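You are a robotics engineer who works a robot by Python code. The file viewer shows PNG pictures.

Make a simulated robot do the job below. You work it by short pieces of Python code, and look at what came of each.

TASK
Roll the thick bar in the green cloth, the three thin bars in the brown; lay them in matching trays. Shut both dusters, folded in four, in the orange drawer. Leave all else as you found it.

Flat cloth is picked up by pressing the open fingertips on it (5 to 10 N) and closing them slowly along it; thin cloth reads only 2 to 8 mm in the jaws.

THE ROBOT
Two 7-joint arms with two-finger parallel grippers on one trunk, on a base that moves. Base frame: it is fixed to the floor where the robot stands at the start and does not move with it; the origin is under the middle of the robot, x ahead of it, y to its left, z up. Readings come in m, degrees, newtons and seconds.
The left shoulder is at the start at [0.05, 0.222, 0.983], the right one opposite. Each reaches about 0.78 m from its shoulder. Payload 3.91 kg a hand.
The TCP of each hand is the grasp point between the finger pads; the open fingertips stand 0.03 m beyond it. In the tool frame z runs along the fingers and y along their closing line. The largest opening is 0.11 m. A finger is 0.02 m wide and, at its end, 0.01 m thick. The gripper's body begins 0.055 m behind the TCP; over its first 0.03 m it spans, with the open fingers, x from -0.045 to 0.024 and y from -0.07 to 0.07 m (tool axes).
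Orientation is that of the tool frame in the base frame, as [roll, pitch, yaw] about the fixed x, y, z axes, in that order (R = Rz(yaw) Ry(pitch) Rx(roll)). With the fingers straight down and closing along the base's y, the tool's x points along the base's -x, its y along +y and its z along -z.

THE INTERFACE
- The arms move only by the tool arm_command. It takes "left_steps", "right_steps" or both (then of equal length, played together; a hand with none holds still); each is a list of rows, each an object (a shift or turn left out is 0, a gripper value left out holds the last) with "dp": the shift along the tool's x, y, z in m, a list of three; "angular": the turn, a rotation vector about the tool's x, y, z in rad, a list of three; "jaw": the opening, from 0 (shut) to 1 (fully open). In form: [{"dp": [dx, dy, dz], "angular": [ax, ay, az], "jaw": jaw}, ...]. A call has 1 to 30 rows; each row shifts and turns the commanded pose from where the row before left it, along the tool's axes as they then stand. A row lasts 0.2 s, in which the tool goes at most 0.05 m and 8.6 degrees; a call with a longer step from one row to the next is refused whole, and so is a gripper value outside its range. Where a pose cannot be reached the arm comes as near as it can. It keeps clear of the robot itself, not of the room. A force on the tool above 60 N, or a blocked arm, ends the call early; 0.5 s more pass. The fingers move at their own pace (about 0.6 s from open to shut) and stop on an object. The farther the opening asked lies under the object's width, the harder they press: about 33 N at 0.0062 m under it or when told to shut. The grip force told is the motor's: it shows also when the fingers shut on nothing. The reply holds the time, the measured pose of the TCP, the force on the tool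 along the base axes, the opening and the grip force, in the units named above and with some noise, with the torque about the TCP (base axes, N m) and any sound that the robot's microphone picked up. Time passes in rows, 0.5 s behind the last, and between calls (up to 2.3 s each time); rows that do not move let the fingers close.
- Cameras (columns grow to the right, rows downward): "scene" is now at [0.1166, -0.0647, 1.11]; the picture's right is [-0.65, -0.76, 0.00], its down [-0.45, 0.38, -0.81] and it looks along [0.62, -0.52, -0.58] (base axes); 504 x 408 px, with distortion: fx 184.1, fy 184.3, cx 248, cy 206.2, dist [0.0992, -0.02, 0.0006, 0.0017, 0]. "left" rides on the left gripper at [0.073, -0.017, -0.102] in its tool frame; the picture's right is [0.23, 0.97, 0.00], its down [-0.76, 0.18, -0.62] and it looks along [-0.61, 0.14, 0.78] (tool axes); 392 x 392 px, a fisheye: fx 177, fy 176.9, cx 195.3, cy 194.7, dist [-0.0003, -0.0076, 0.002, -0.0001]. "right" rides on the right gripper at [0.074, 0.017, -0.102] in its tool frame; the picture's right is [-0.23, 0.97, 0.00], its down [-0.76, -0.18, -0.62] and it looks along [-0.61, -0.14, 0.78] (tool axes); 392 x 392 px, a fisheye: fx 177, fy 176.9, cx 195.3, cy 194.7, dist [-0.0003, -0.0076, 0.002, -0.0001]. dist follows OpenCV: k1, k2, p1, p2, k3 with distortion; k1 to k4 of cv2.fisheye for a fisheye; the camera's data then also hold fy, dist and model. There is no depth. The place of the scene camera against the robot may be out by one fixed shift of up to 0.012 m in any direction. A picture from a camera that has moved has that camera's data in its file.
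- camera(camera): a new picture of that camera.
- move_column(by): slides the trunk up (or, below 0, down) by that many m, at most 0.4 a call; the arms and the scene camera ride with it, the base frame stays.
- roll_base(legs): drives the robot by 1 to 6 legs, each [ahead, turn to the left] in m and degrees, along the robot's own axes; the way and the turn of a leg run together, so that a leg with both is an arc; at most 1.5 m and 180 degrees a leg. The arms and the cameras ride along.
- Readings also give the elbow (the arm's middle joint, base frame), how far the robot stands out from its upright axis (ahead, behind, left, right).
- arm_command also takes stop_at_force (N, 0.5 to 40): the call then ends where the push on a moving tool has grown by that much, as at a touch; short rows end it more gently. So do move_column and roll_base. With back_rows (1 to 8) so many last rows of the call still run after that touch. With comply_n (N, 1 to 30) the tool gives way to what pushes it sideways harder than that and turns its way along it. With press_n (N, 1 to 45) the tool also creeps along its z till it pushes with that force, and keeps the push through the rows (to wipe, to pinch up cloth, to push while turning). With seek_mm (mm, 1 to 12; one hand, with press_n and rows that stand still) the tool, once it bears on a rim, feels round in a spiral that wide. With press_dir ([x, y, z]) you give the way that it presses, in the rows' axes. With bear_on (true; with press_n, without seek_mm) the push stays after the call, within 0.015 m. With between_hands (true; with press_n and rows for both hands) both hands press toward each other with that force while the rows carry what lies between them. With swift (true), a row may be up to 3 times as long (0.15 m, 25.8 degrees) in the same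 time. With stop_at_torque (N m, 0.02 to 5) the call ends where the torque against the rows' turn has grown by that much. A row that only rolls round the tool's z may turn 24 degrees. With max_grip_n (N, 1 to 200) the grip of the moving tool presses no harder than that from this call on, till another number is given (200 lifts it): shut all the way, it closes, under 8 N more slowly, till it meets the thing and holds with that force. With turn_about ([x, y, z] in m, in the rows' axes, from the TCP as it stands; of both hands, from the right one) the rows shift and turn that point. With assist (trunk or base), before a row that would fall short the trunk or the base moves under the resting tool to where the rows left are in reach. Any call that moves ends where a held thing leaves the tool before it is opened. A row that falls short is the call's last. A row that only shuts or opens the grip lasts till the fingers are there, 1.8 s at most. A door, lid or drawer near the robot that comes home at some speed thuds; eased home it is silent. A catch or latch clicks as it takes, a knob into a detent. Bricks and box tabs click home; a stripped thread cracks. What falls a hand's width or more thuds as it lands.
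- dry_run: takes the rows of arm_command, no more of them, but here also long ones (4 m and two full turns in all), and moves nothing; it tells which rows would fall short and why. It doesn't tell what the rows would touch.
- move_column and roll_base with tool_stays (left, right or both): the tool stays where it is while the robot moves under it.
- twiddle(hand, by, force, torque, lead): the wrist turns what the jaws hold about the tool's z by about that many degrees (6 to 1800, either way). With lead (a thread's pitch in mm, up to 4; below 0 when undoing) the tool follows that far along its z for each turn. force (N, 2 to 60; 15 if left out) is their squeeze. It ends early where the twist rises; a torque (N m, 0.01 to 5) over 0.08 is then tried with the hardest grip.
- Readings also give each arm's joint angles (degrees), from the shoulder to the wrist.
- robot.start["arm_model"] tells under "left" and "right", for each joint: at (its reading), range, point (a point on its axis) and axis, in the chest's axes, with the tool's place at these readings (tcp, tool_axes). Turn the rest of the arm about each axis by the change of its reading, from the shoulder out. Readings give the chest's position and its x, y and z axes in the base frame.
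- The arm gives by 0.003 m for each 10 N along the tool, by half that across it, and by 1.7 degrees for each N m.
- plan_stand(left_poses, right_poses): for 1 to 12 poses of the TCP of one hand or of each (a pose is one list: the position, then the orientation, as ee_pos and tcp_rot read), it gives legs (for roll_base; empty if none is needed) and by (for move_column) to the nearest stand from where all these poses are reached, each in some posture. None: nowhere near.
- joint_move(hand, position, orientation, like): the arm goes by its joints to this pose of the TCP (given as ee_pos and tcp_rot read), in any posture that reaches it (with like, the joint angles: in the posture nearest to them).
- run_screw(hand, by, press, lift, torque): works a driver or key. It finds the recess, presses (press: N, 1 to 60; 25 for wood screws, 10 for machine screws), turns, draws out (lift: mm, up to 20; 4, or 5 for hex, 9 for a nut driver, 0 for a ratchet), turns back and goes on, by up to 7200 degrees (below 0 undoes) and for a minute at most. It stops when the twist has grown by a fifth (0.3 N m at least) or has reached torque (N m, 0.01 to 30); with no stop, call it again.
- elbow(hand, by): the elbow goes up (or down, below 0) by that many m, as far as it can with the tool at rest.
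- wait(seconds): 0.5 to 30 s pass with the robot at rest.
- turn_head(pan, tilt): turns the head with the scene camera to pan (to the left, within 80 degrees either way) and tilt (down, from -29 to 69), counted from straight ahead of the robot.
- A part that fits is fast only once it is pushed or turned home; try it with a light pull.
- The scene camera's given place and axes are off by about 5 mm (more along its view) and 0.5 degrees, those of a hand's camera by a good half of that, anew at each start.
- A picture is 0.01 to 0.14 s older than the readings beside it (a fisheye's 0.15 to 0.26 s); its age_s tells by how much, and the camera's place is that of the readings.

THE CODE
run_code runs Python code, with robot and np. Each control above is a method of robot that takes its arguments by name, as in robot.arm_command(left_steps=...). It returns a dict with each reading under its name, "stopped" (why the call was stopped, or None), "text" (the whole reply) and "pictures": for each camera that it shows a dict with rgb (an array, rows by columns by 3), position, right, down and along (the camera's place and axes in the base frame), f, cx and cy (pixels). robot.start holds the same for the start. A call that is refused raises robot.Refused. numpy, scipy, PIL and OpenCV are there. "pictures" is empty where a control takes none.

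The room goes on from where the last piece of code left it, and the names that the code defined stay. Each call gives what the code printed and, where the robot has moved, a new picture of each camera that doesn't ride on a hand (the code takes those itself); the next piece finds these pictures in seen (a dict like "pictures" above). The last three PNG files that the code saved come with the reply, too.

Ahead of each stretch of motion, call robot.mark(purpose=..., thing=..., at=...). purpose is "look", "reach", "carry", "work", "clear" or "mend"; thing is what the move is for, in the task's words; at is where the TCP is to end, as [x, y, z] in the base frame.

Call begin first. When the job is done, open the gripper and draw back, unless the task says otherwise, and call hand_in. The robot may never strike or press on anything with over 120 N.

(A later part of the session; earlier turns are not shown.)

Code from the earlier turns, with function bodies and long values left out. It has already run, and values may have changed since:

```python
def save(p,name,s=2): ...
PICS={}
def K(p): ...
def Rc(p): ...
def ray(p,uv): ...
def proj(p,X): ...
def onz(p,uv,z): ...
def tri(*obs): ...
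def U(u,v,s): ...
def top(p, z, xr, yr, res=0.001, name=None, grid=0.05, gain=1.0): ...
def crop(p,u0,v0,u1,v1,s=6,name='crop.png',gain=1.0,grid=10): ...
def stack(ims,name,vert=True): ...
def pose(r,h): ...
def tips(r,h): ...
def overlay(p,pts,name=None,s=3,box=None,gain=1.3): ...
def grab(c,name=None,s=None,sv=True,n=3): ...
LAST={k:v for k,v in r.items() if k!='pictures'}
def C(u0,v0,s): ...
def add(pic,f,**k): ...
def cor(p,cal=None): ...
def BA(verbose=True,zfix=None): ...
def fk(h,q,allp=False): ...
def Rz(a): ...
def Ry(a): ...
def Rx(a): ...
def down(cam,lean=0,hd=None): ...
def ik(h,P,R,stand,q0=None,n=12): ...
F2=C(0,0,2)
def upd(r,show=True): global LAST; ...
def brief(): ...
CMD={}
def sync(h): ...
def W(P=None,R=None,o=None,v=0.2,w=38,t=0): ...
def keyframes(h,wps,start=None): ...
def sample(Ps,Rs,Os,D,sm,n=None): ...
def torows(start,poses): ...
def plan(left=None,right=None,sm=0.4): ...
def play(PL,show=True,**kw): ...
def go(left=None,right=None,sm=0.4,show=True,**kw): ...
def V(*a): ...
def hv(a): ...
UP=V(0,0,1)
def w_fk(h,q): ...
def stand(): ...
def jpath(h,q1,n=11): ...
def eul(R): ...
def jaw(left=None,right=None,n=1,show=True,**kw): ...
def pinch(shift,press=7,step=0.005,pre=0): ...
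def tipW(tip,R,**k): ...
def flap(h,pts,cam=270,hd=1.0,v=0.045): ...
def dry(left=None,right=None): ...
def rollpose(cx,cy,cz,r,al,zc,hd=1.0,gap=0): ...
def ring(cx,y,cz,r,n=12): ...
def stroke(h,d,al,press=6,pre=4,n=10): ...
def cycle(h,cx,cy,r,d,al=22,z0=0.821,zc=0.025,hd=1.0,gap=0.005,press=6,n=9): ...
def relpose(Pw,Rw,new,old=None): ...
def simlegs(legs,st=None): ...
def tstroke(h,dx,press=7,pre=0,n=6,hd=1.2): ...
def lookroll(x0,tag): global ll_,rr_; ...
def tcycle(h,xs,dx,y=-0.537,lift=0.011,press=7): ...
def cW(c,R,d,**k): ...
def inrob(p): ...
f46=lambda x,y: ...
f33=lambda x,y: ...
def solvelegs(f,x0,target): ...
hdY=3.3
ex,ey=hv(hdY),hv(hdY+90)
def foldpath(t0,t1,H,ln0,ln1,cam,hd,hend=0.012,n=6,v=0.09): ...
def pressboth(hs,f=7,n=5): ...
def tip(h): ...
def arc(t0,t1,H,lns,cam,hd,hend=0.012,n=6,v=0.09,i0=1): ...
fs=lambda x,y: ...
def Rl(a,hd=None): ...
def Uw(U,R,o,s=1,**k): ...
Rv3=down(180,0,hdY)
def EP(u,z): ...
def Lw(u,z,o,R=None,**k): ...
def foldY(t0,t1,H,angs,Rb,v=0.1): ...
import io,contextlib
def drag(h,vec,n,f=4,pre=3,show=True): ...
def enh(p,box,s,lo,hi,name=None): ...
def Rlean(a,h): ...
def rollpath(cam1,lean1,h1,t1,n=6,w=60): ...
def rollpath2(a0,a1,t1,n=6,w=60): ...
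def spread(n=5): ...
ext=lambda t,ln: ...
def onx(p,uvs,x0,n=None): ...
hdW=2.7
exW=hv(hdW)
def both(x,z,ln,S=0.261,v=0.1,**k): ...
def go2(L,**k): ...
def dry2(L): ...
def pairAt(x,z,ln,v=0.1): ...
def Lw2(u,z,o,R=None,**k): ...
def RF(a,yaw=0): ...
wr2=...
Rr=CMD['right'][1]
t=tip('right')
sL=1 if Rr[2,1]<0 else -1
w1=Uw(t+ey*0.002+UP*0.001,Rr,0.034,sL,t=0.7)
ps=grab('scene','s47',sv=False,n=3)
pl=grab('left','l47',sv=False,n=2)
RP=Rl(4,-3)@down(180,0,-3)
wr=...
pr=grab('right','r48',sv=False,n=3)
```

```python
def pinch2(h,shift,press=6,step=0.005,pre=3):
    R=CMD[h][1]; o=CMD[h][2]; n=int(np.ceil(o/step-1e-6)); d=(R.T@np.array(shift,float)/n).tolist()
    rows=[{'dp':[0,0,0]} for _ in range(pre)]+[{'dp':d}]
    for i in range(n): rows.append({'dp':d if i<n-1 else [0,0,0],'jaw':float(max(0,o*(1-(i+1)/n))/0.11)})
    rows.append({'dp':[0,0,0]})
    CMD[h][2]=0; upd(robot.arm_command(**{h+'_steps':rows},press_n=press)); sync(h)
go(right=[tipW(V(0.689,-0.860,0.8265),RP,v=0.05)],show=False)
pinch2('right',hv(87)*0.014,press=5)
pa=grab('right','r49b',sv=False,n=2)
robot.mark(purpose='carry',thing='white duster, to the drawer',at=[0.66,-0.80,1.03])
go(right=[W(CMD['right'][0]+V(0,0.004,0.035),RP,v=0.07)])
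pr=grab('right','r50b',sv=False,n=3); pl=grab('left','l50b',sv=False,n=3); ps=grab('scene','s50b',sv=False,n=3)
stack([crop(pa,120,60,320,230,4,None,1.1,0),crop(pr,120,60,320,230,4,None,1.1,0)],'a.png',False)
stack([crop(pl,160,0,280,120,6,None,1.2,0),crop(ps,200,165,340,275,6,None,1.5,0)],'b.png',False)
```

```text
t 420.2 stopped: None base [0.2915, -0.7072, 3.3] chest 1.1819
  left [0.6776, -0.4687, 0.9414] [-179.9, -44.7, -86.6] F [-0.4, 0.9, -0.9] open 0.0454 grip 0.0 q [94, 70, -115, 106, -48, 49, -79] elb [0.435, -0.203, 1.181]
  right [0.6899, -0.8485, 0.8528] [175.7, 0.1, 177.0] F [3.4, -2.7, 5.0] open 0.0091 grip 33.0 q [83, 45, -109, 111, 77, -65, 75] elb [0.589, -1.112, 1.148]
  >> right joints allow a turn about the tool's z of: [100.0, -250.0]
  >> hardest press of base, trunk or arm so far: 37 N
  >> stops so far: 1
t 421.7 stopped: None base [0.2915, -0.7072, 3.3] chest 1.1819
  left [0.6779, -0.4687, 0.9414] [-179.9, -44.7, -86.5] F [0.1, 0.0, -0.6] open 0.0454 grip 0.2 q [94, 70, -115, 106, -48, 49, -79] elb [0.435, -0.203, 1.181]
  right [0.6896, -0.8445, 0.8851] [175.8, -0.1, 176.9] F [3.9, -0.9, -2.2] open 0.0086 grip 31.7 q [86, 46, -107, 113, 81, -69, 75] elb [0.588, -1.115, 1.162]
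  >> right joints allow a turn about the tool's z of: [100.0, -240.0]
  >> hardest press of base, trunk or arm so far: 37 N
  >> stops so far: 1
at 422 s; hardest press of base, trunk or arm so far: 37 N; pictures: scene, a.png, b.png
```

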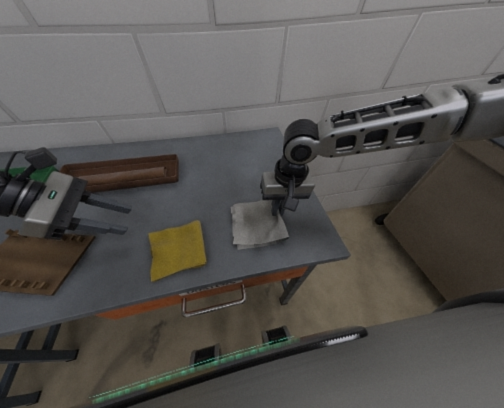

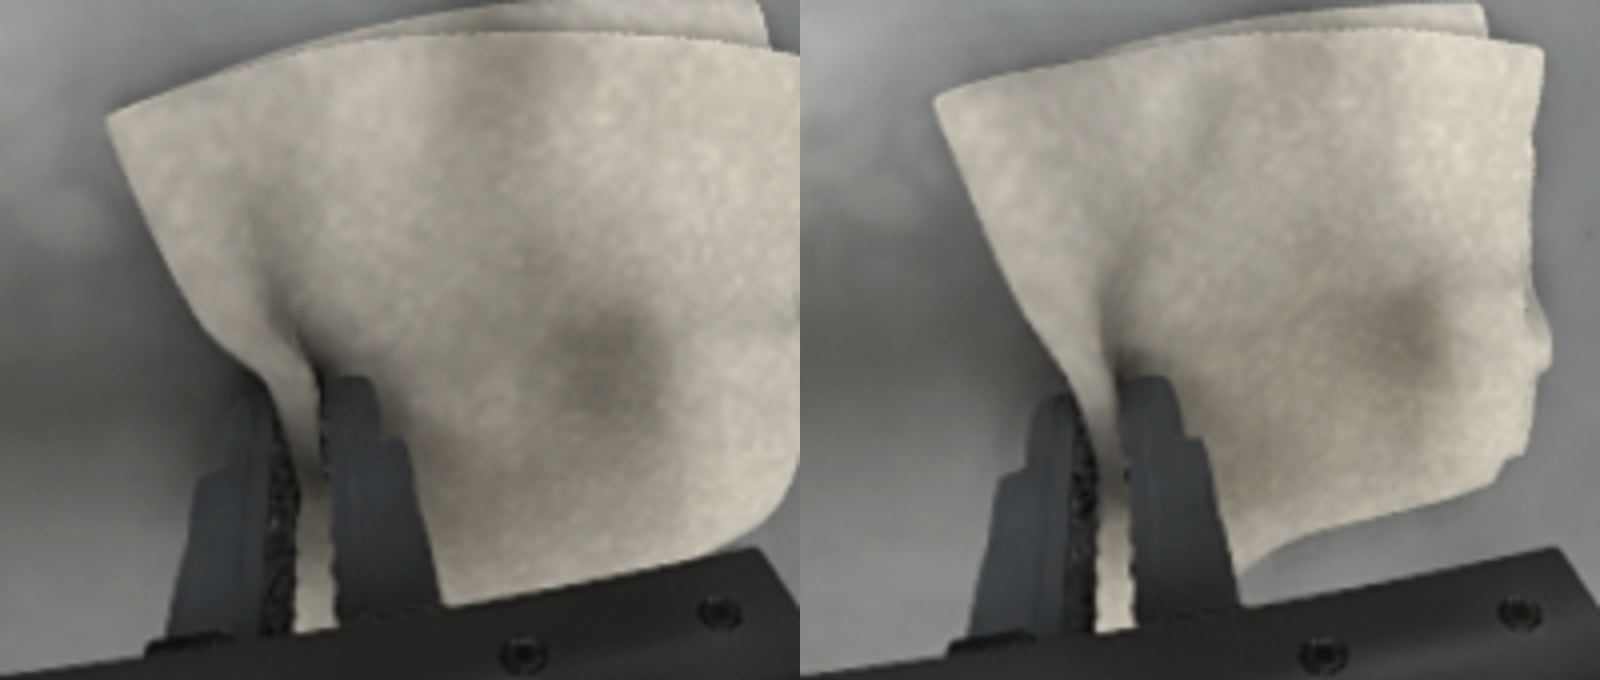

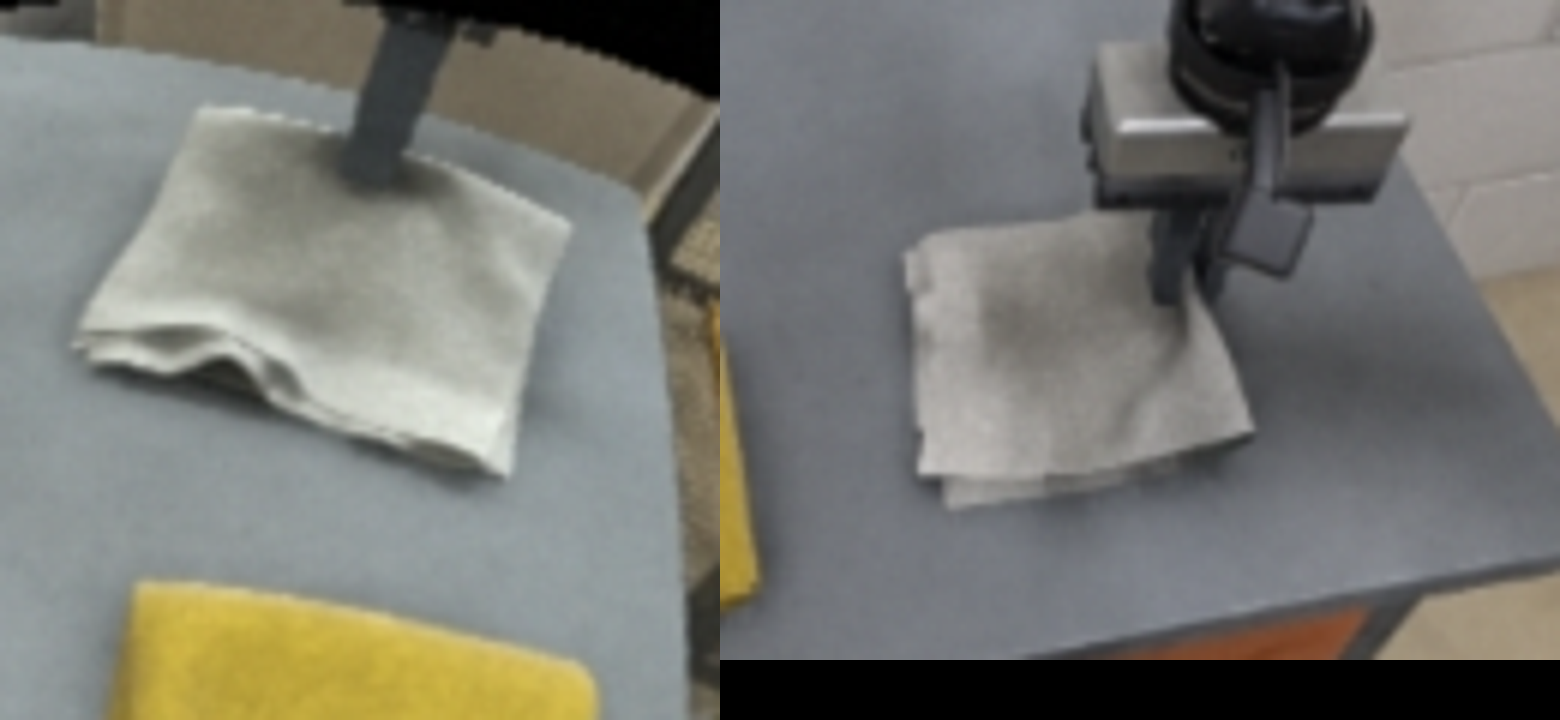

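```python
print([l for l in LAST['text'].split('\n') if 'stands' in l or 'trunk' in l])
def rel(w,new):
    P,R=relpose(w['P'],w['R'],new); q=dict(w); q['P']=P; q['R']=R; return q
HB=V(0.512,-0.615,0.72)
def hW(pull,ln,back=0,o=0.028,**k):
    R=down(270,ln,hdW); return tipW(HB-exW*pull+R[:,2]*(0.014-back),R,o=o,**k)
for bx in (0.24,0.27,0.30):
    new=simlegs([[-bx,0]]); print(new)
    wl=[rel(w_,new) for w_ in [hW(0,38,0.12),hW(0,38),hW(0.07,30),hW(0.14,18),hW(0.22,8),hW(0.22,8,0.08)]]
    wr=[rel(tipW(V(0.46,-0.86,1.0),Rl(15)@Rv3),new)]*len(wl)
    dry(left=wl,right=wr)
    RY=Rl(4)@down(180,14,hdY+4)
    dry(left=[rel(w_,new) for w_ in [tipW(V(0.5,-0.55,0.92),down(240,10,hdY)),tipW(V(0.65,-0.62,0.87),RY),tipW(V(0.652,-0.622,0.826),RY)]],right=wr[:3])
```

```text
['trunk travel left (down, up): [-0.424, 0.059]', 'stands out: [0.45, 0.29, 0.56, 0.49]', 'hardest press of base, trunk or arm so far: 37 N']
[ 0.052 -0.721  3.3  ]
every row is in reach
every row is in reach
[ 0.022 -0.723  3.3  ]
every row is in reach
every row is in reach
[-0.008 -0.724  3.3  ]
every row is in reach
left hand would fall short: row 2, 3 (row 2: the arm is stretched; short by 0.004 m and 1.0 degrees; the last pose is in reach with the trunk moved by -0.1 m; with assist the robot looks for a place from which the rows are in reach)
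at 422 s; hardest press of base, trunk or arm so far: 37 N; pictures: scene
```

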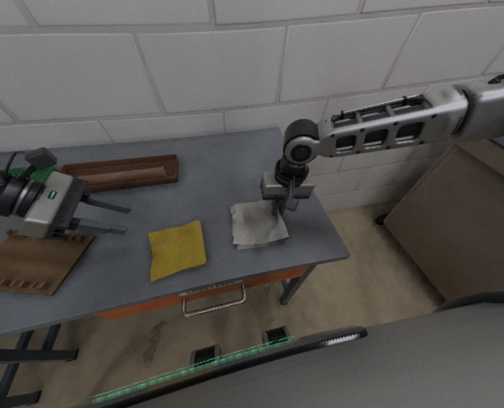

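```python
ims=[]
for k in ('r32','r38','l38','l36'):
    ims.append(top(cor(PICS[k]),0.0,(-0.8,0.7),(-1.5,0.1),0.004,None,0.2,1.2))
stack(ims,'t.png',False)
best=[]
for k,p in PICS.items():
    try:
        uv=proj(cor(p),V(-0.25,-0.72,0.05))[0]; h,w_=p['rgb'].shape[:2]
        ok=0<uv[0]<w_ and 0<uv[1]<h and (p['cam']=='scene' or (np.hypot(uv[0]-195,uv[1]-195)<190 and uv[1]<215))
        if ok: best.append((k,uv.round().tolist(),p['state']['robot x, y, heading']))
    except Exception: pass
print(best[:40])
```

```text
[('r0', [214.0, 213.0], [0.2915, -0.7072, 3.3]), ('l16', [298.0, 130.0], [0.1766, 0.0046, 3.1]), ('l19', [298.0, 130.0], [0.1766, 0.0046, 3.1]), ('l20', [305.0, 209.0], [0.2915, -0.7072, 3.3]), ('l22', [317.0, 163.0], [0.2915, -0.7072, 3.3]), ('r25', [306.0, 188.0], [0.2879, -0.3811, 2.8]), ('r31', [281.0, 198.0], [0.2915, -0.7072, 3.3]), ('r32', [67.0, 153.0], [0.2915, -0.7072, 3.3]), ('l36', [354.0, 163.0], [0.2915, -0.7072, 3.3]), ('l37', [373.0, 178.0], [0.2915, -0.7072, 3.3]), ('r38', [340.0, 126.0], [0.2915, -0.7072, 3.3]), ('l38', [328.0, 146.0], [0.2915, -0.7072, 3.3]), ('r39', [342.0, 115.0], [0.2915, -0.7072, 3.3]), ('l39', [331.0, 139.0], [0.2915, -0.7072, 3.3]), ('r40', [345.0, 114.0], [0.2915, -0.7072, 3.3]), ('l40', [334.0, 138.0], [0.2915, -0.7072, 3.3]), ('l41', [316.0, 206.0], [0.2915, -0.7072, 3.3]), ('l42', [308.0, 209.0], [0.2915, -0.7072, 3.3]), ('l44', [308.0, 209.0], [0.2915, -0.7072, 3.3]), ('l45', [303.0, 201.0], [0.2915, -0.7072, 3.3]), ('l46', [303.0, 201.0], [0.2915, -0.7072, 3.3]), ('l47', [303.0, 201.0], [0.2915, -0.7072, 3.3]), ('l48', [311.0, 143.0], [0.3613, -0.3751, 2.7]), ('l49', [311.0, 143.0], [0.3613, -0.3751, 2.7]), ('s50', [374.0, 401.0], [0.2926, -0.6766, -70.9]), ('l50', [268.0, 206.0], [0.2926, -0.6766, -70.9]),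 ('r50', [266.0, 194.0], [0.2926, -0.6766, -70.9]), ('r52', [358.0, 123.0], [0.2915, -0.7072, 3.3]), ('l52', [338.0, 160.0], [0.2915, -0.7072, 3.3]), ('r53', [359.0, 124.0], [0.2915, -0.7071, 3.3]), ('l53', [339.0, 161.0], [0.2915, -0.7071, 3.3]), ('r54', [359.0, 124.0], [0.2915, -0.7072, 3.3]), ('l54', [339.0, 161.0], [0.2915, -0.7072, 3.3]), ('r55', [356.0, 122.0], [0.2915, -0.7072, 3.3]), ('l55', [336.0, 158.0], [0.2915, -0.7072, 3.3]), ('r58', [206.0, 213.0], [0.2915, -0.7072, 3.3]), ('r59', [214.0, 213.0], [0.2915, -0.7072, 3.3]), ('l21', [308.0, 199.0], [0.2915, -0.7072, 3.3]), ('l23', [317.0, 163.0], [0.2915, -0.7072, 3.3]), ('l24', [378.0, 184.0], [0.2915, -0.7072, 3.3])]
at 422 s; hardest press of base, trunk or arm so far: 37 N; pictures: t.png
```

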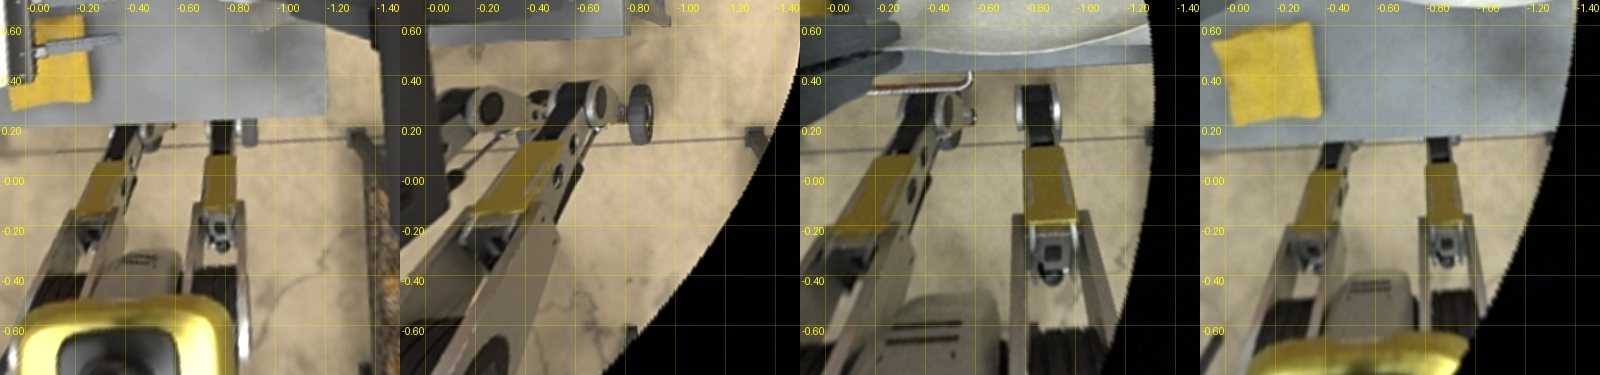

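```python
RC=Rl(18)@down(180,0,hdW)
wr=[tipW(V(0.692,-0.825,0.92),Rl(10,0)@down(180,0,0),v=0.1),tipW(V(0.70,-0.83,0.985),RC,v=0.1)]
wl=[tipW(V(0.675,-0.53,0.93),Rl(-22)@down(270,16,hdW),o=0.036),tipW(V(0.67,-0.585,0.90),down(270,36,hdW),o=0.028)]
buf=io.StringIO()
with contextlib.redirect_stdout(buf): dry(left=wl,right=wr)
print(buf.getvalue())
if 'every row' in buf.getvalue():
    go(left=wl,right=wr,show=False)
    pl=grab('left','l51b',sv=False,n=2)
    robot.mark(purpose='reach',thing='orange drawer handle',at=hW(0,38)['P'].tolist())
    upd(robot.roll_base(legs=[[-0.245,0]])); sync('left'); sync('right'); CMD['right'][2]=0
    pl=grab('left','l52b',n=3); ps=grab('scene','s52b',n=3,s=2); pr=grab('right','r52b',n=2)
```

```text
every row is in reach

t 426.9 stopped: None base [0.0515, -0.723, 3.2] chest 1.1811
  left [0.4088, -0.5999, 0.9245] [-144.1, 0.0, -87.3] F [1.5, 2.0, -0.8] open 0.0283 grip 0.0 q [94, 31, -120, 136, -143, 82, 27] elb [0.346, -0.344, 1.192]
  right [0.4587, -0.8528, 1.0104] [162.1, -0.5, -177.3] F [3.0, -0.8, -1.9] open 0.0086 grip 32.5 q [95, 54, -94, 115, 102, -73, 59] elb [0.317, -1.16, 1.197]
  >> hardest press of base, trunk or arm so far: 37 N
  >> stops so far: 1
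at 430 s; hardest press of base, trunk or arm so far: 37 N; pictures: scene, l52b.png, s52b.png, r52b.png
```

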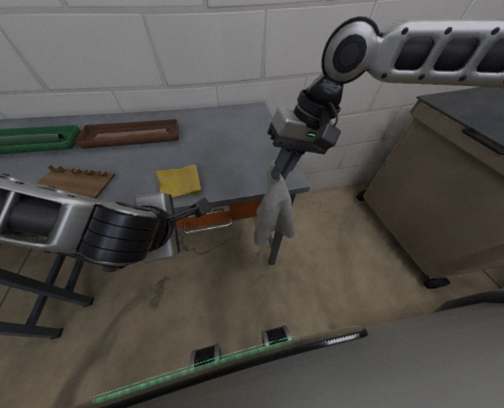

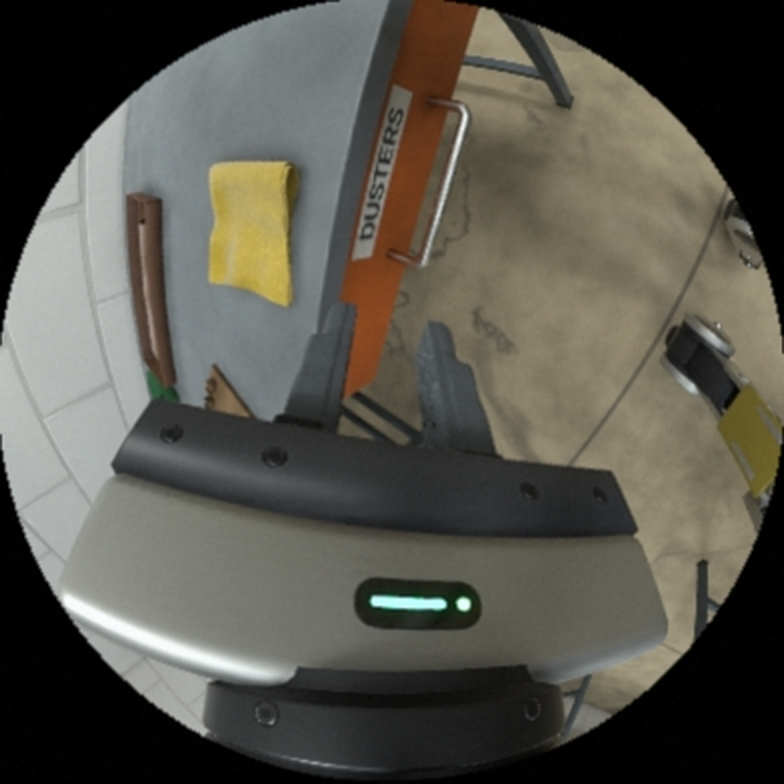

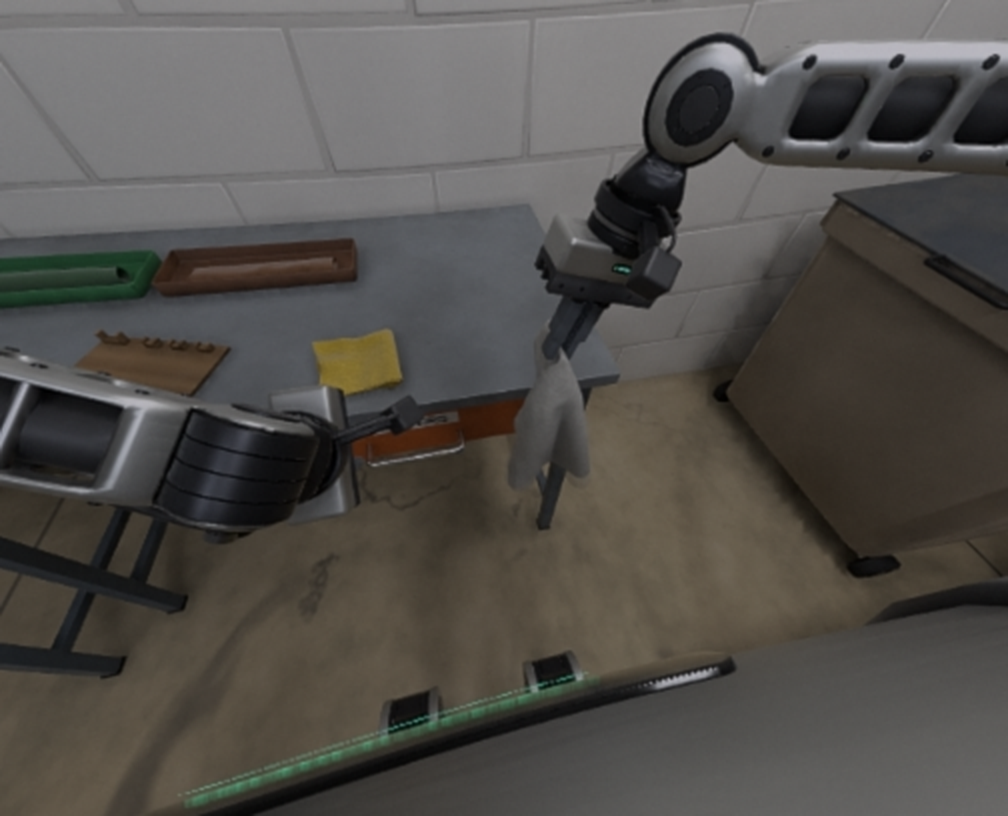

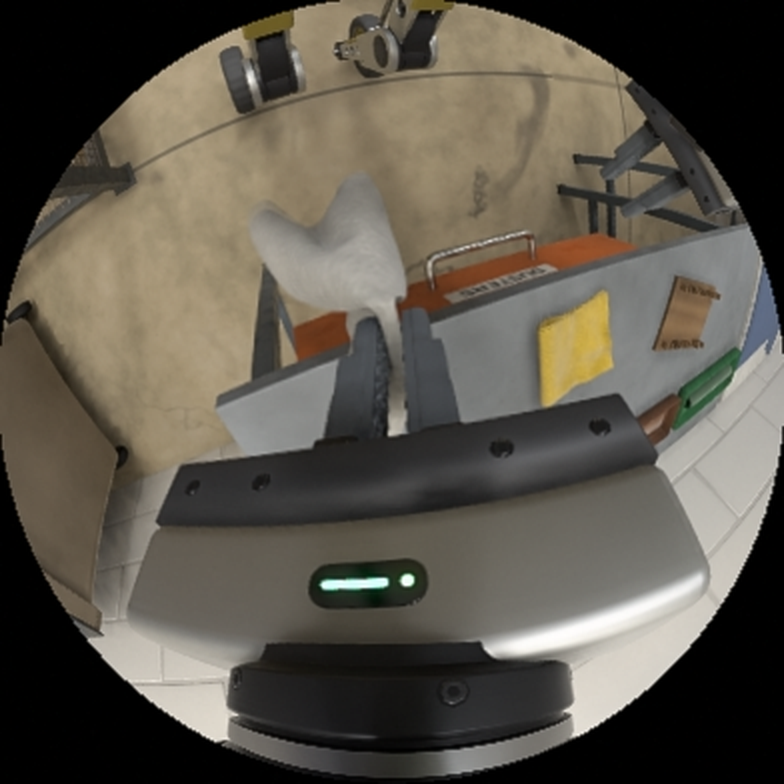

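```python
pl=grab('left','l52b',sv=False,n=5); pr=grab('right','r52b',sv=False,n=5)
crop(pl,170,30,250,145,9,'a.png',1.2,10); crop(pr,200,105,280,155,12,'b.png',1.3,10)
```

```text
at 430 s; hardest press of base, trunk or arm so far: 37 N; pictures: a.png, b.png
```

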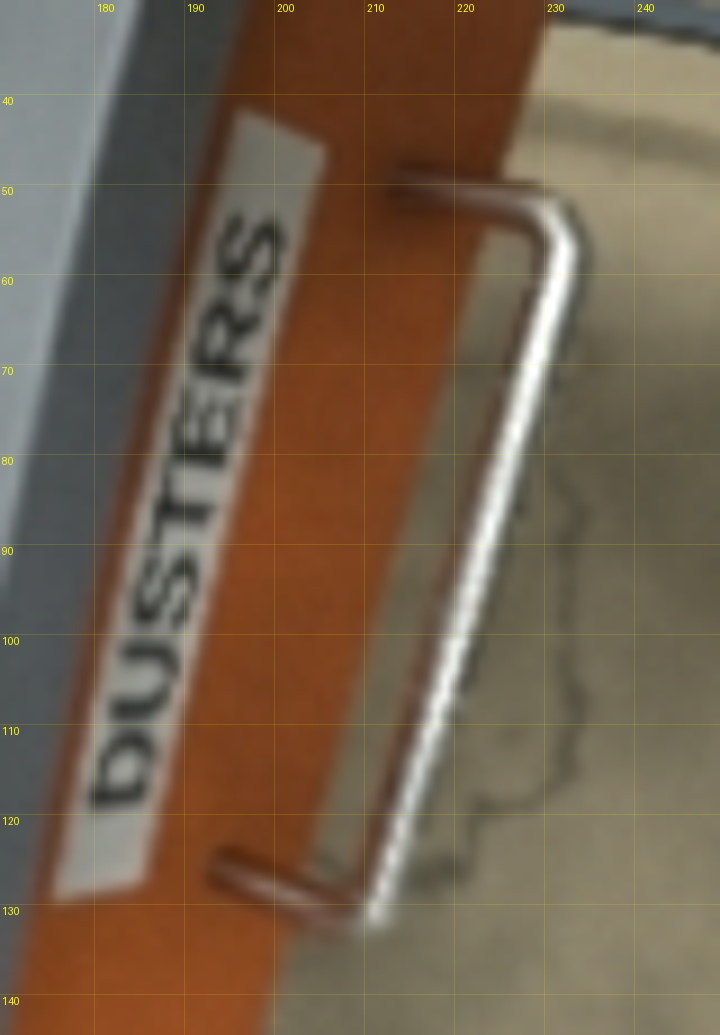

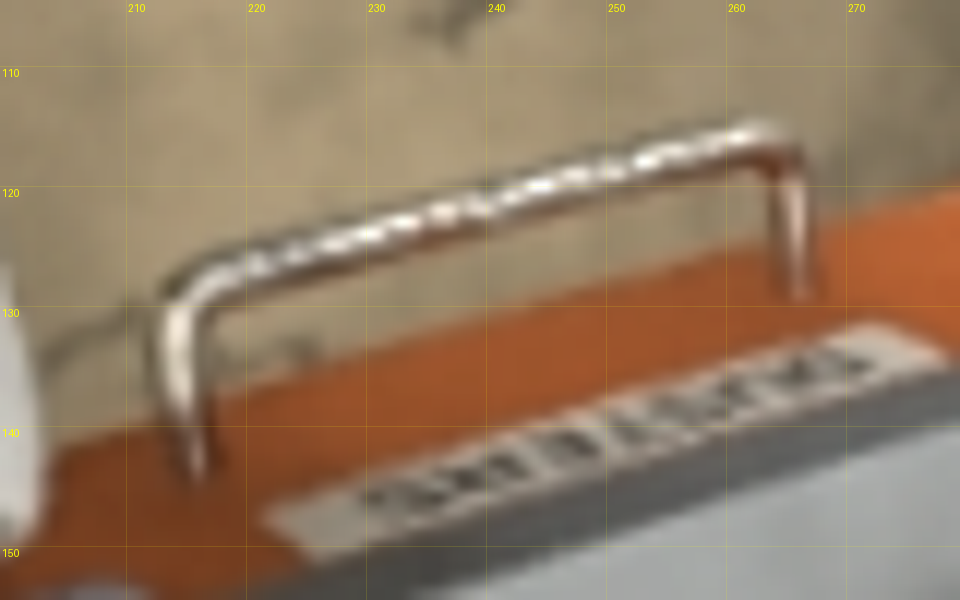

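```python
A_,B_=cor(pl),cor(pr)
for nm,a,b in(('bar R',(233.3,53),(213.5,128.8)),('bar L',(209.5,132.5),(265.3,115.6)),('foot R',(213,49.8),(216,145)),('foot L',(193.5,125.5),(266,129)),('label RB',(205.8,46),(221,147.5)),('label LB',(185.5,127.5),(272.5,131.3))):
    print(nm,tri((A_,a),(B_,b)))
ps=PICS['s52b']
print('front bottom L',tri((A_,F2(372,383)),(B_,F2(599,234))))
```

```text
bar R (array([ 0.5143, -0.727 ,  0.7233]), [array([0.7, 0. ]), array([0.3, 0.4])])
bar L (array([ 0.5079, -0.5691,  0.7238]), [array([ 0.5, -0. ]), array([0.2, 0.3])])
foot R (array([ 0.56  , -0.7251,  0.717 ]), [array([ 0.2, -0. ]), array([0.1, 0.1])])
foot L (array([ 0.5489, -0.566 ,  0.7203]), [array([ 0.4, -0.1]), array([0.2, 0.2])])
label RB (array([ 0.5564, -0.7246,  0.7475]), [array([ 0., -0.]), array([0., 0.])])
label LB (array([ 0.5475, -0.5656,  0.7489]), [array([ 0.1, -0. ]), array([0.1, 0.1])])
front bottom L (array([ 0.5477, -0.3633,  0.6686]), [array([ 0.7, -0.2]), array([0.4, 0.4])])
at 430 s; hardest press of base, trunk or arm so far: 37 N; pictures: none, as the robot has not moved
```

```python
HB=V(0.510,-0.617,0.722)
wl=[hW(0,38,0.085,0.03),hW(0,38,0.03,0.03,v=0.1),hW(0,38,0,0.03,v=0.05)]
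dry(left=wl)
go(left=wl)
pl=grab('left','l53b',sv=False,n=3)
crop(pl,110,40,300,230,5,'a.png',1.3,0)
```

```text
every row is in reach
t 433.0 stopped: None base [0.051, -0.723, 3.2] chest 1.1809
  left [0.4996, -0.6178, 0.734] [-142.0, -0.1, -87.5] F [2.2, 0.1, 0.8] open 0.0302 grip 0.0 q [71, 17, -128, 92, -162, 60, 27] elb [0.354, -0.408, 1.075]
  right [0.4584, -0.8529, 1.0102] [162.1, -0.5, -177.3] F [3.3, -0.7, -1.5] open 0.0086 grip 31.6 q [95, 54, -94, 115, 102, -73, 59] elb [0.316, -1.16, 1.1971]
  >> left joints allow a turn about the tool's z of: [210.0, -150.0]
  >> hardest press of base, trunk or arm so far: 37 N
  >> stops so far: 1
at 433 s; hardest press of base, trunk or arm so far: 37 N; pictures: scene, a.png
```

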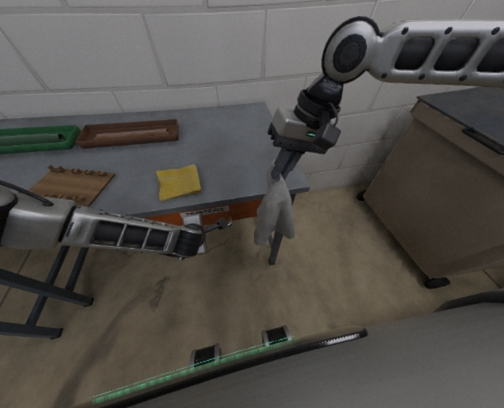

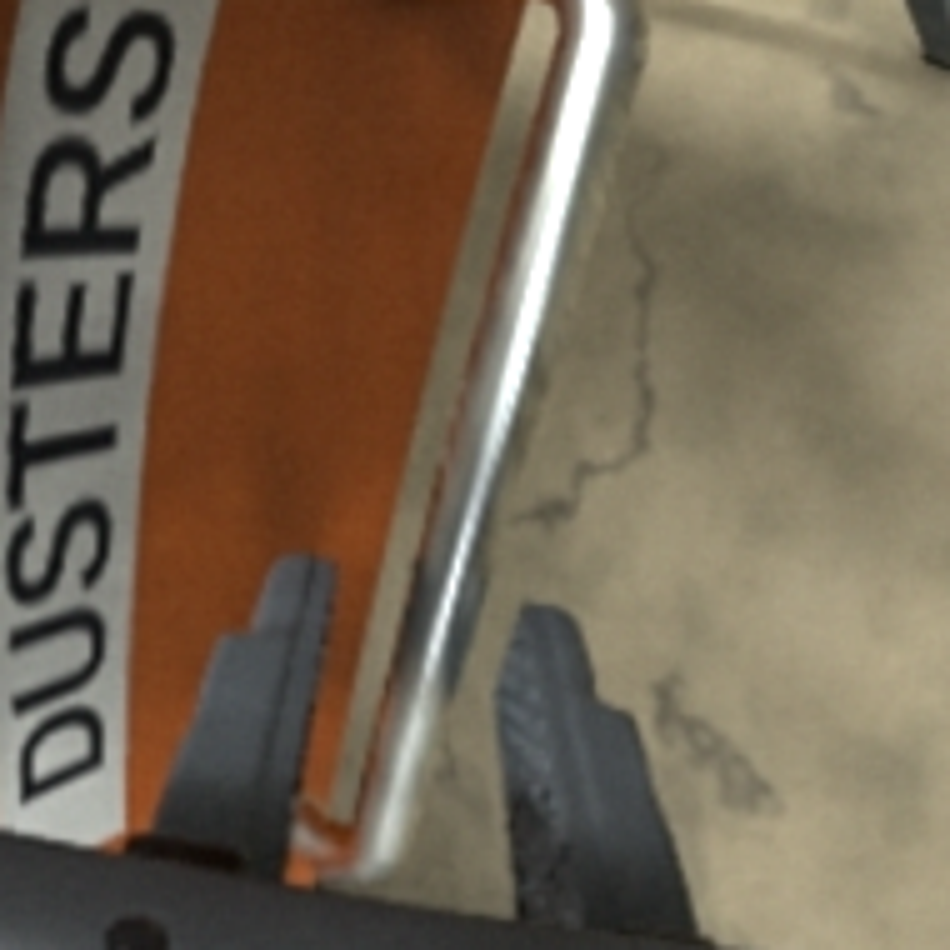

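```python
dry(left=[hW(0.015,38),hW(0.07,30),hW(0.14,18),hW(0.215,8)])
jaw(left=0.0,show=False,max_grip_n=20)
robot.mark(purpose='work',thing='orange drawer, pull it open',at=hW(0.215,8)['P'].tolist())
go(left=[hW(0.015,38,0,0.0,v=0.025)],stop_at_force=25,sm=0.1)
```

```text
every row is in reach
t 435.6 stopped: None base [0.051, -0.7231, 3.2] chest 1.1816
  left [0.487, -0.6177, 0.7337] [-141.9, -0.3, -87.3] F [0.5, -1.2, -0.9] open 0.0118 grip 19.6 q [71, 18, -128, 94, -163, 61, 29] elb [0.353, -0.407, 1.075]
  right [0.4587, -0.8528, 1.0101] [162.1, -0.5, -177.3] F [3.4, -1.1, -2.8] open 0.0086 grip 32.2 q [95, 54, -94, 115, 102, -73, 59] elb [0.316, -1.16, 1.1971]
  >> left joints allow a turn about the tool's z of: [220.0, -150.0]
  >> hardest press of base, trunk or arm so far: 37 N
  >> stops so far: 1
at 436 s; hardest press of base, trunk or arm so far: 37 N; pictures: scene
```

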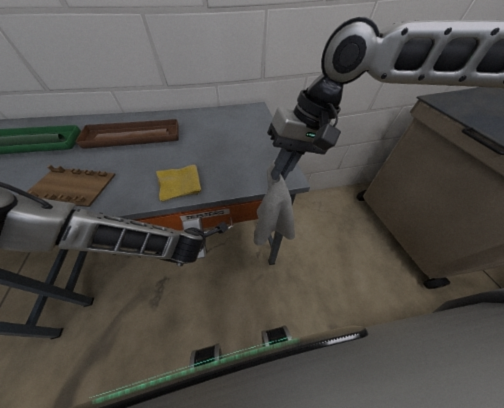

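```python
go(left=[hW(0.07,31,0,0.0,v=0.1),hW(0.13,21,0,0.0,v=0.1),hW(0.175,14,0,0.0,v=0.08)])
if not LAST['stopped']:
    go(left=[hW(0.217,9,0,0.0,v=0.025)],stop_at_force=15,sm=0.1)
ps=grab('scene','s54b',n=3,s=2); pr=grab('right','r54b',n=3); pl=grab('left','l54b',n=3)
```

```text
t 438.7 stopped: None base [0.051, -0.723, 3.2] chest 1.1818
  left [0.3312, -0.6249, 0.7388] [-165.5, -0.2, -87.2] F [-0.6, 1.4, 3.5] open 0.0118 grip 19.8 q [71, 21, -129, 115, -146, 66, 28] elb [0.348, -0.391, 1.076]
  right [0.4584, -0.8527, 1.0103] [162.1, -0.5, -177.3] F [3.0, -2.5, -1.7] open 0.0086 grip 31.8 q [95, 54, -94, 115, 102, -73, 59] elb [0.316, -1.16, 1.1971]
  >> left joints allow a turn about the tool's z of: [220.0, -180.0]
  >> hardest press of base, trunk or arm so far: 37 N
  >> stops so far: 1
t 441.2 stopped: None base [0.051, -0.723, 3.2] chest 1.1817
  left [0.2903, -0.6269, 0.7391] [-170.8, 0.0, -87.1] F [4.3, 1.3, 0.5] open 0.012 grip 20.8 q [69, 21, -129, 118, -143, 68, 29] elb [0.343, -0.39, 1.067]
  right [0.4584, -0.8527, 1.0102] [162.1, -0.5, -177.3] F [4.0, -1.6, -1.1] open 0.0086 grip 31.4 q [95, 54, -94, 115, 102, -73, 59] elb [0.316, -1.16, 1.1971]
  >> left joints allow a turn about the tool's z of: [220.0, -180.0]
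  >> hardest press of base, trunk or arm so far: 37 N
  >> stops so far: 1
at 443 s; hardest press of base, trunk or arm so far: 37 N; pictures: scene, s54b.png, r54b.png, l54b.png
```

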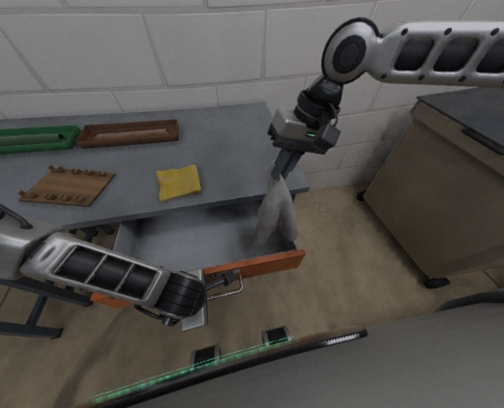

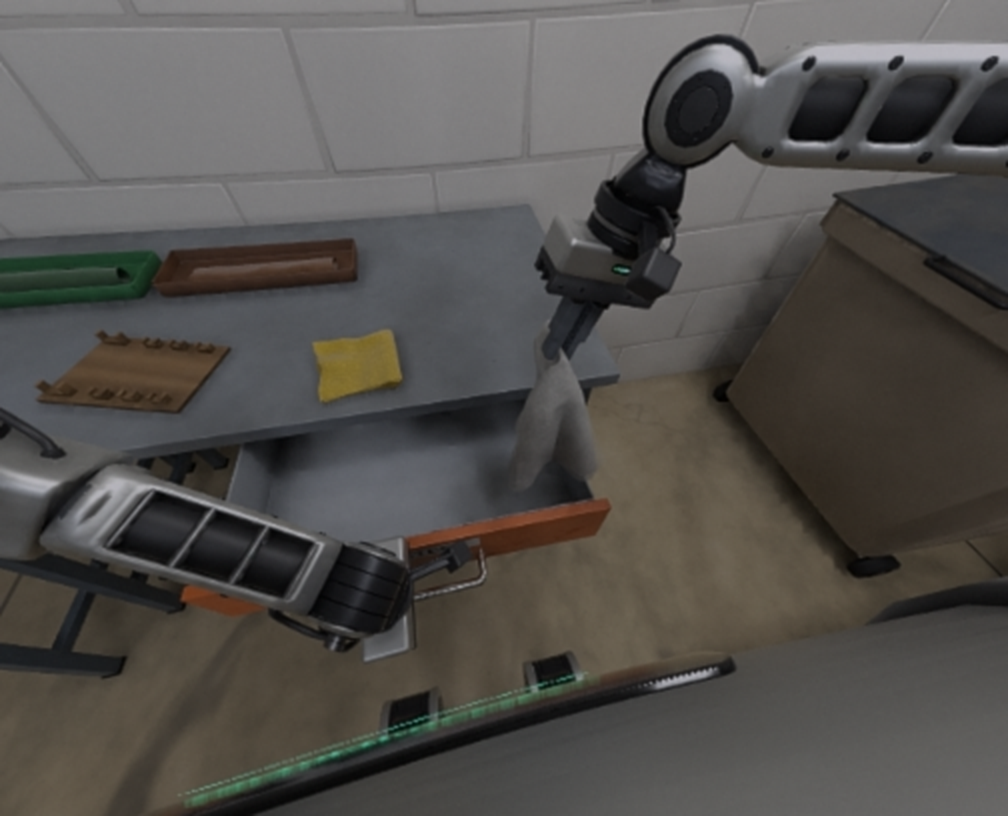

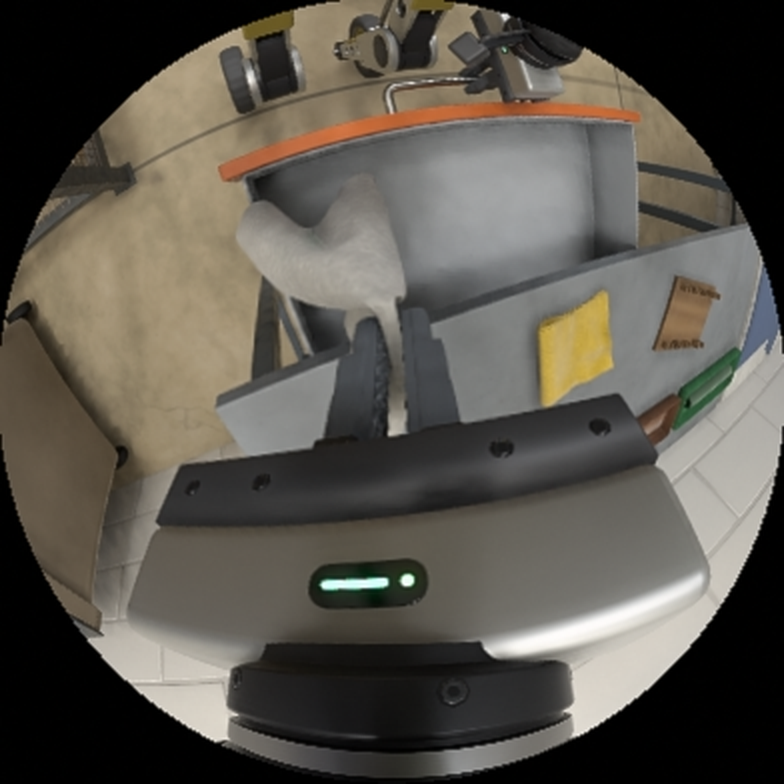

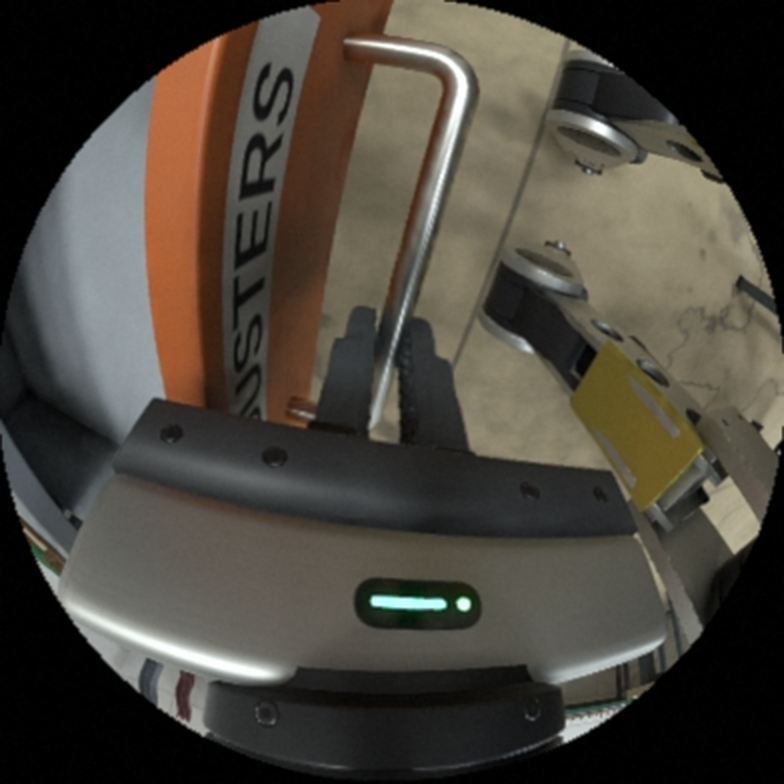

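```python
ps=grab('scene','s54b',sv=False,n=6); pr=grab('right','r54b',sv=False,n=6)
crop(pr,100,40,330,200,6,'a.png',1.3,10); crop(ps,85,185,315,315,6,'b.png',1.8,10)
```

```text
at 443 s; hardest press of base, trunk or arm so far: 37 N; pictures: a.png, b.png
```

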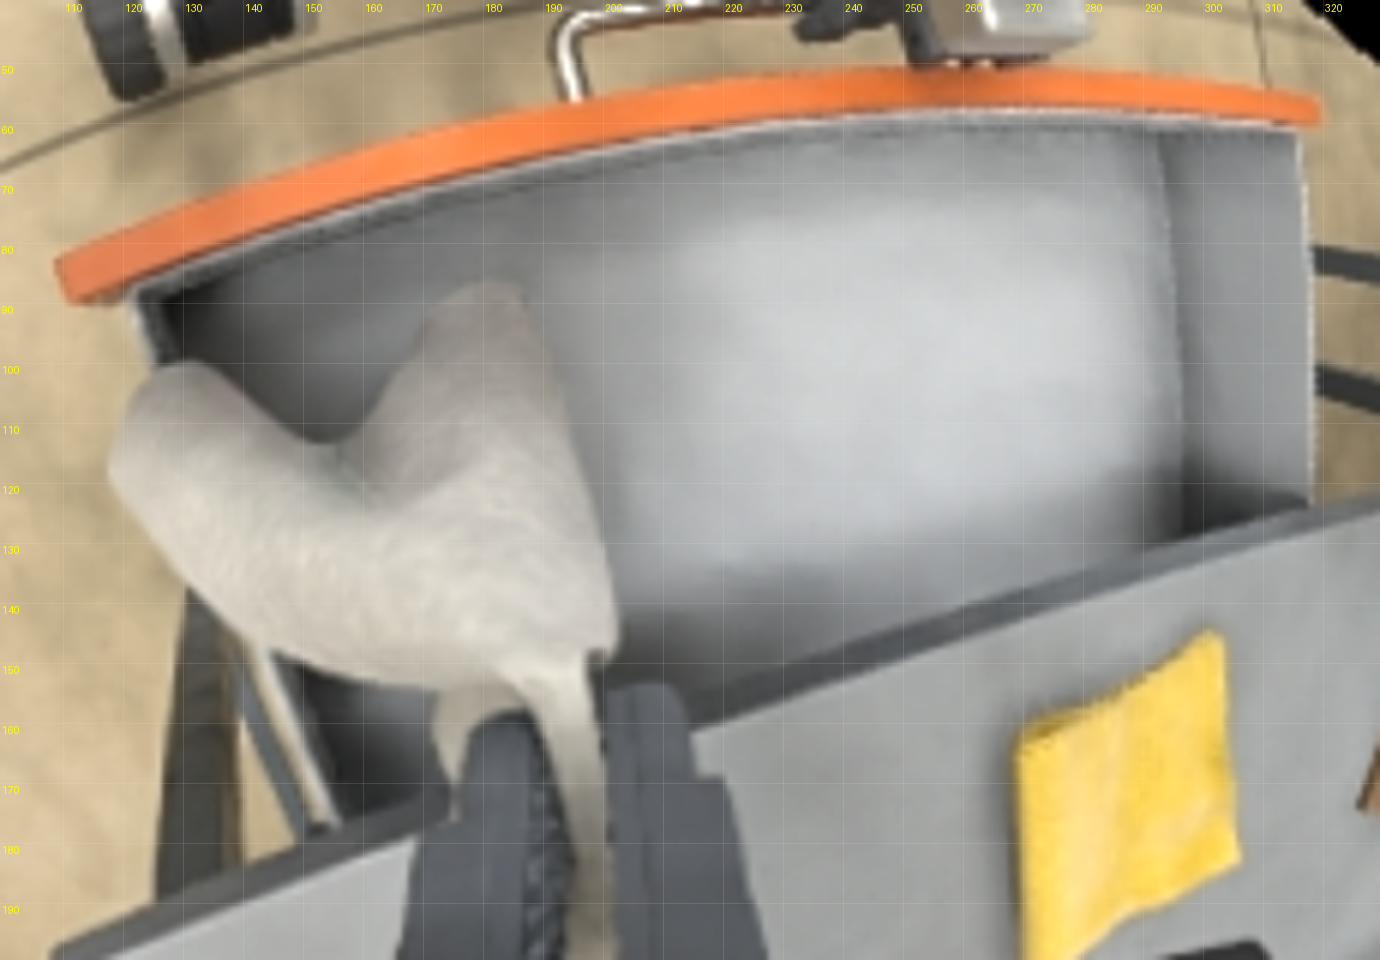

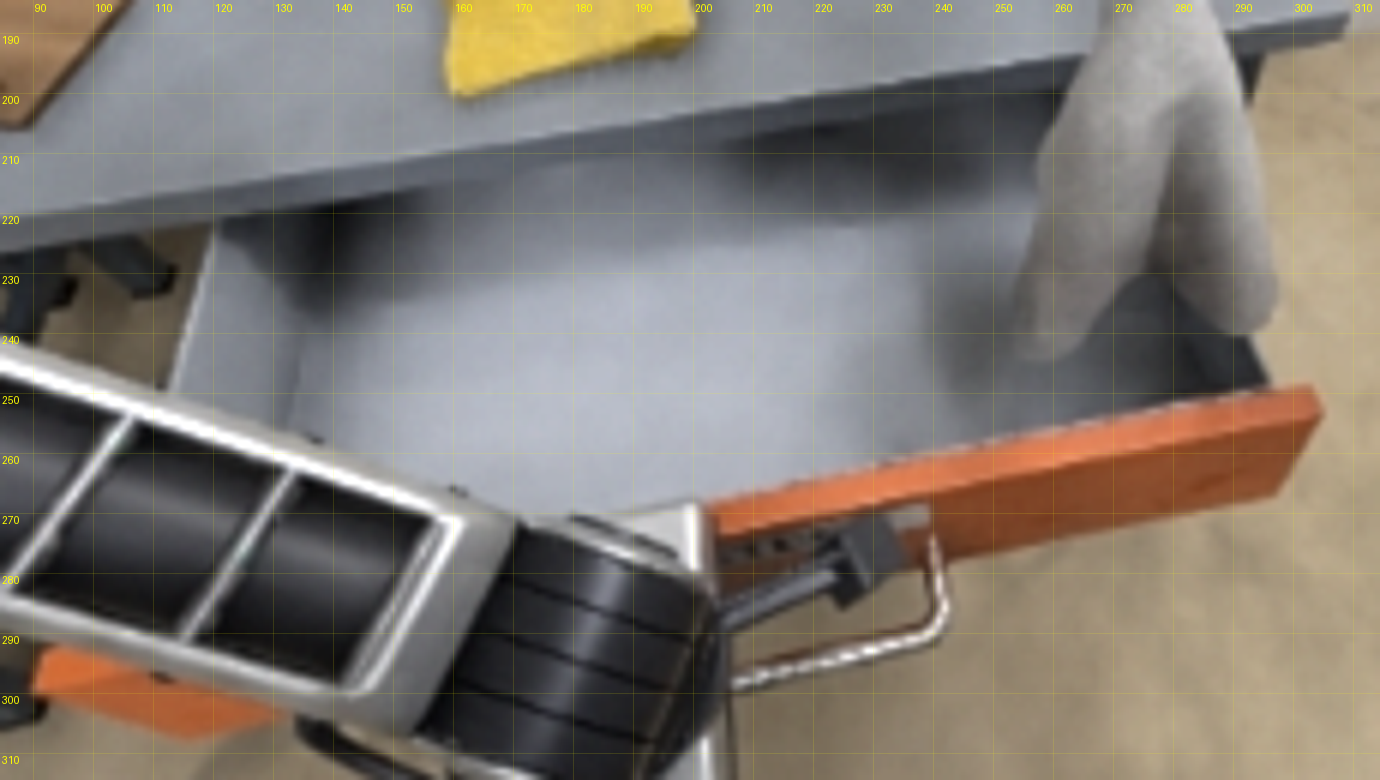

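```python
ca=C(100,40,6); cb=C(85,185,6); A_,B_=cor(pr),cor(ps)
print('front top R outer',tri((A_,ca(55,262)),(B_,cb(1323,411))))
print('front top R inner',tri((A_,ca(68,303)),(B_,cb(1311,385))))
print('front top L outer',tri((A_,ca(1318,100)),(B_,cb(33,690))))
def line2(pa,uva,pb,uvb):
    # line along the drawer's direction seen in two cameras
    ns=[]
    for p,uv in((pa,uva),(pb,uvb)):
        n=np.cross(ray(p,uv)[0],exW); n/=np.linalg.norm(n); ns.append((n,n@p['position']))
    M=np.array([ns[0][0],ns[1][0],exW]); return np.linalg.solve(M,[ns[0][1],ns[1][1],exW@V(0.45,-0.4,0.7)])
print('left wall top',line2(A_,ca(1311,350),B_,cb(190,310)))
print('left floor',line2(A_,ca(1180,350),B_,cb(298,370)))
print('right wall top',line2(A_,ca(143,330),B_,cb(1258,360)))
for z in (0.68,0.69,0.70): print(z,onz(A_,[ca(1160,145),ca(1180,350),ca(165,315),ca(800,135)],z).round(3).tolist())
print(onz(A_,[ca(800,115),ca(500,160)],0.77).round(3), onz(A_,[ca(800,700),ca(1200,555)],0.82).round(3))
print('hang L',tri((A_,ca(490,283)),(B_,cb(1050,362))),'hang R',tri((A_,ca(180,362)),(B_,cb(1250,333))))
```

```text
front top R outer (array([ 0.3498, -0.9192,  0.7869]), [array([0.1, 0. ]), array([0.1, 0. ])])
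front top R inner (array([ 0.3633, -0.9191,  0.7849]), [array([0.2, 0. ]), array([0.2, 0. ])])
front top L outer (array([ 0.3251, -0.3873,  0.7824]), [array([0.1, 0.1]), array([0.1, 0.1])])
left wall top [ 0.4497 -0.3939  0.7746]
left floor [ 0.45   -0.3995  0.6844]
right wall top [ 0.4734 -0.8969  0.7766]
0.68 [[0.353, -0.399, 0.68], [0.473, -0.394, 0.68], [0.375, -0.899, 0.68], [0.352, -0.625, 0.68]]
0.69 [[0.354, -0.41, 0.69], [0.471, -0.405, 0.69], [0.375, -0.899, 0.69], [0.353, -0.631, 0.69]]
0.7 [[0.355, -0.421, 0.7], [0.469, -0.416, 0.7], [0.375, -0.898, 0.7], [0.354, -0.637, 0.7]]
[[ 0.352 -0.675  0.77 ]
 [ 0.355 -0.782  0.77 ]] [[ 0.549 -0.73   0.82 ]
 [ 0.533 -0.533  0.82 ]]
hang L (array([ 0.3939, -0.7991,  0.7845]), [array([-1. , -0.5]), array([-0.6, -0.4])]) hang R (array([ 0.3913, -0.8946,  0.7916]), [array([-1.3, -0.3]), array([-0.8, -0.3])])
at 443 s; hardest press of base, trunk or arm so far: 37 N; pictures: none, as the robot has not moved
```

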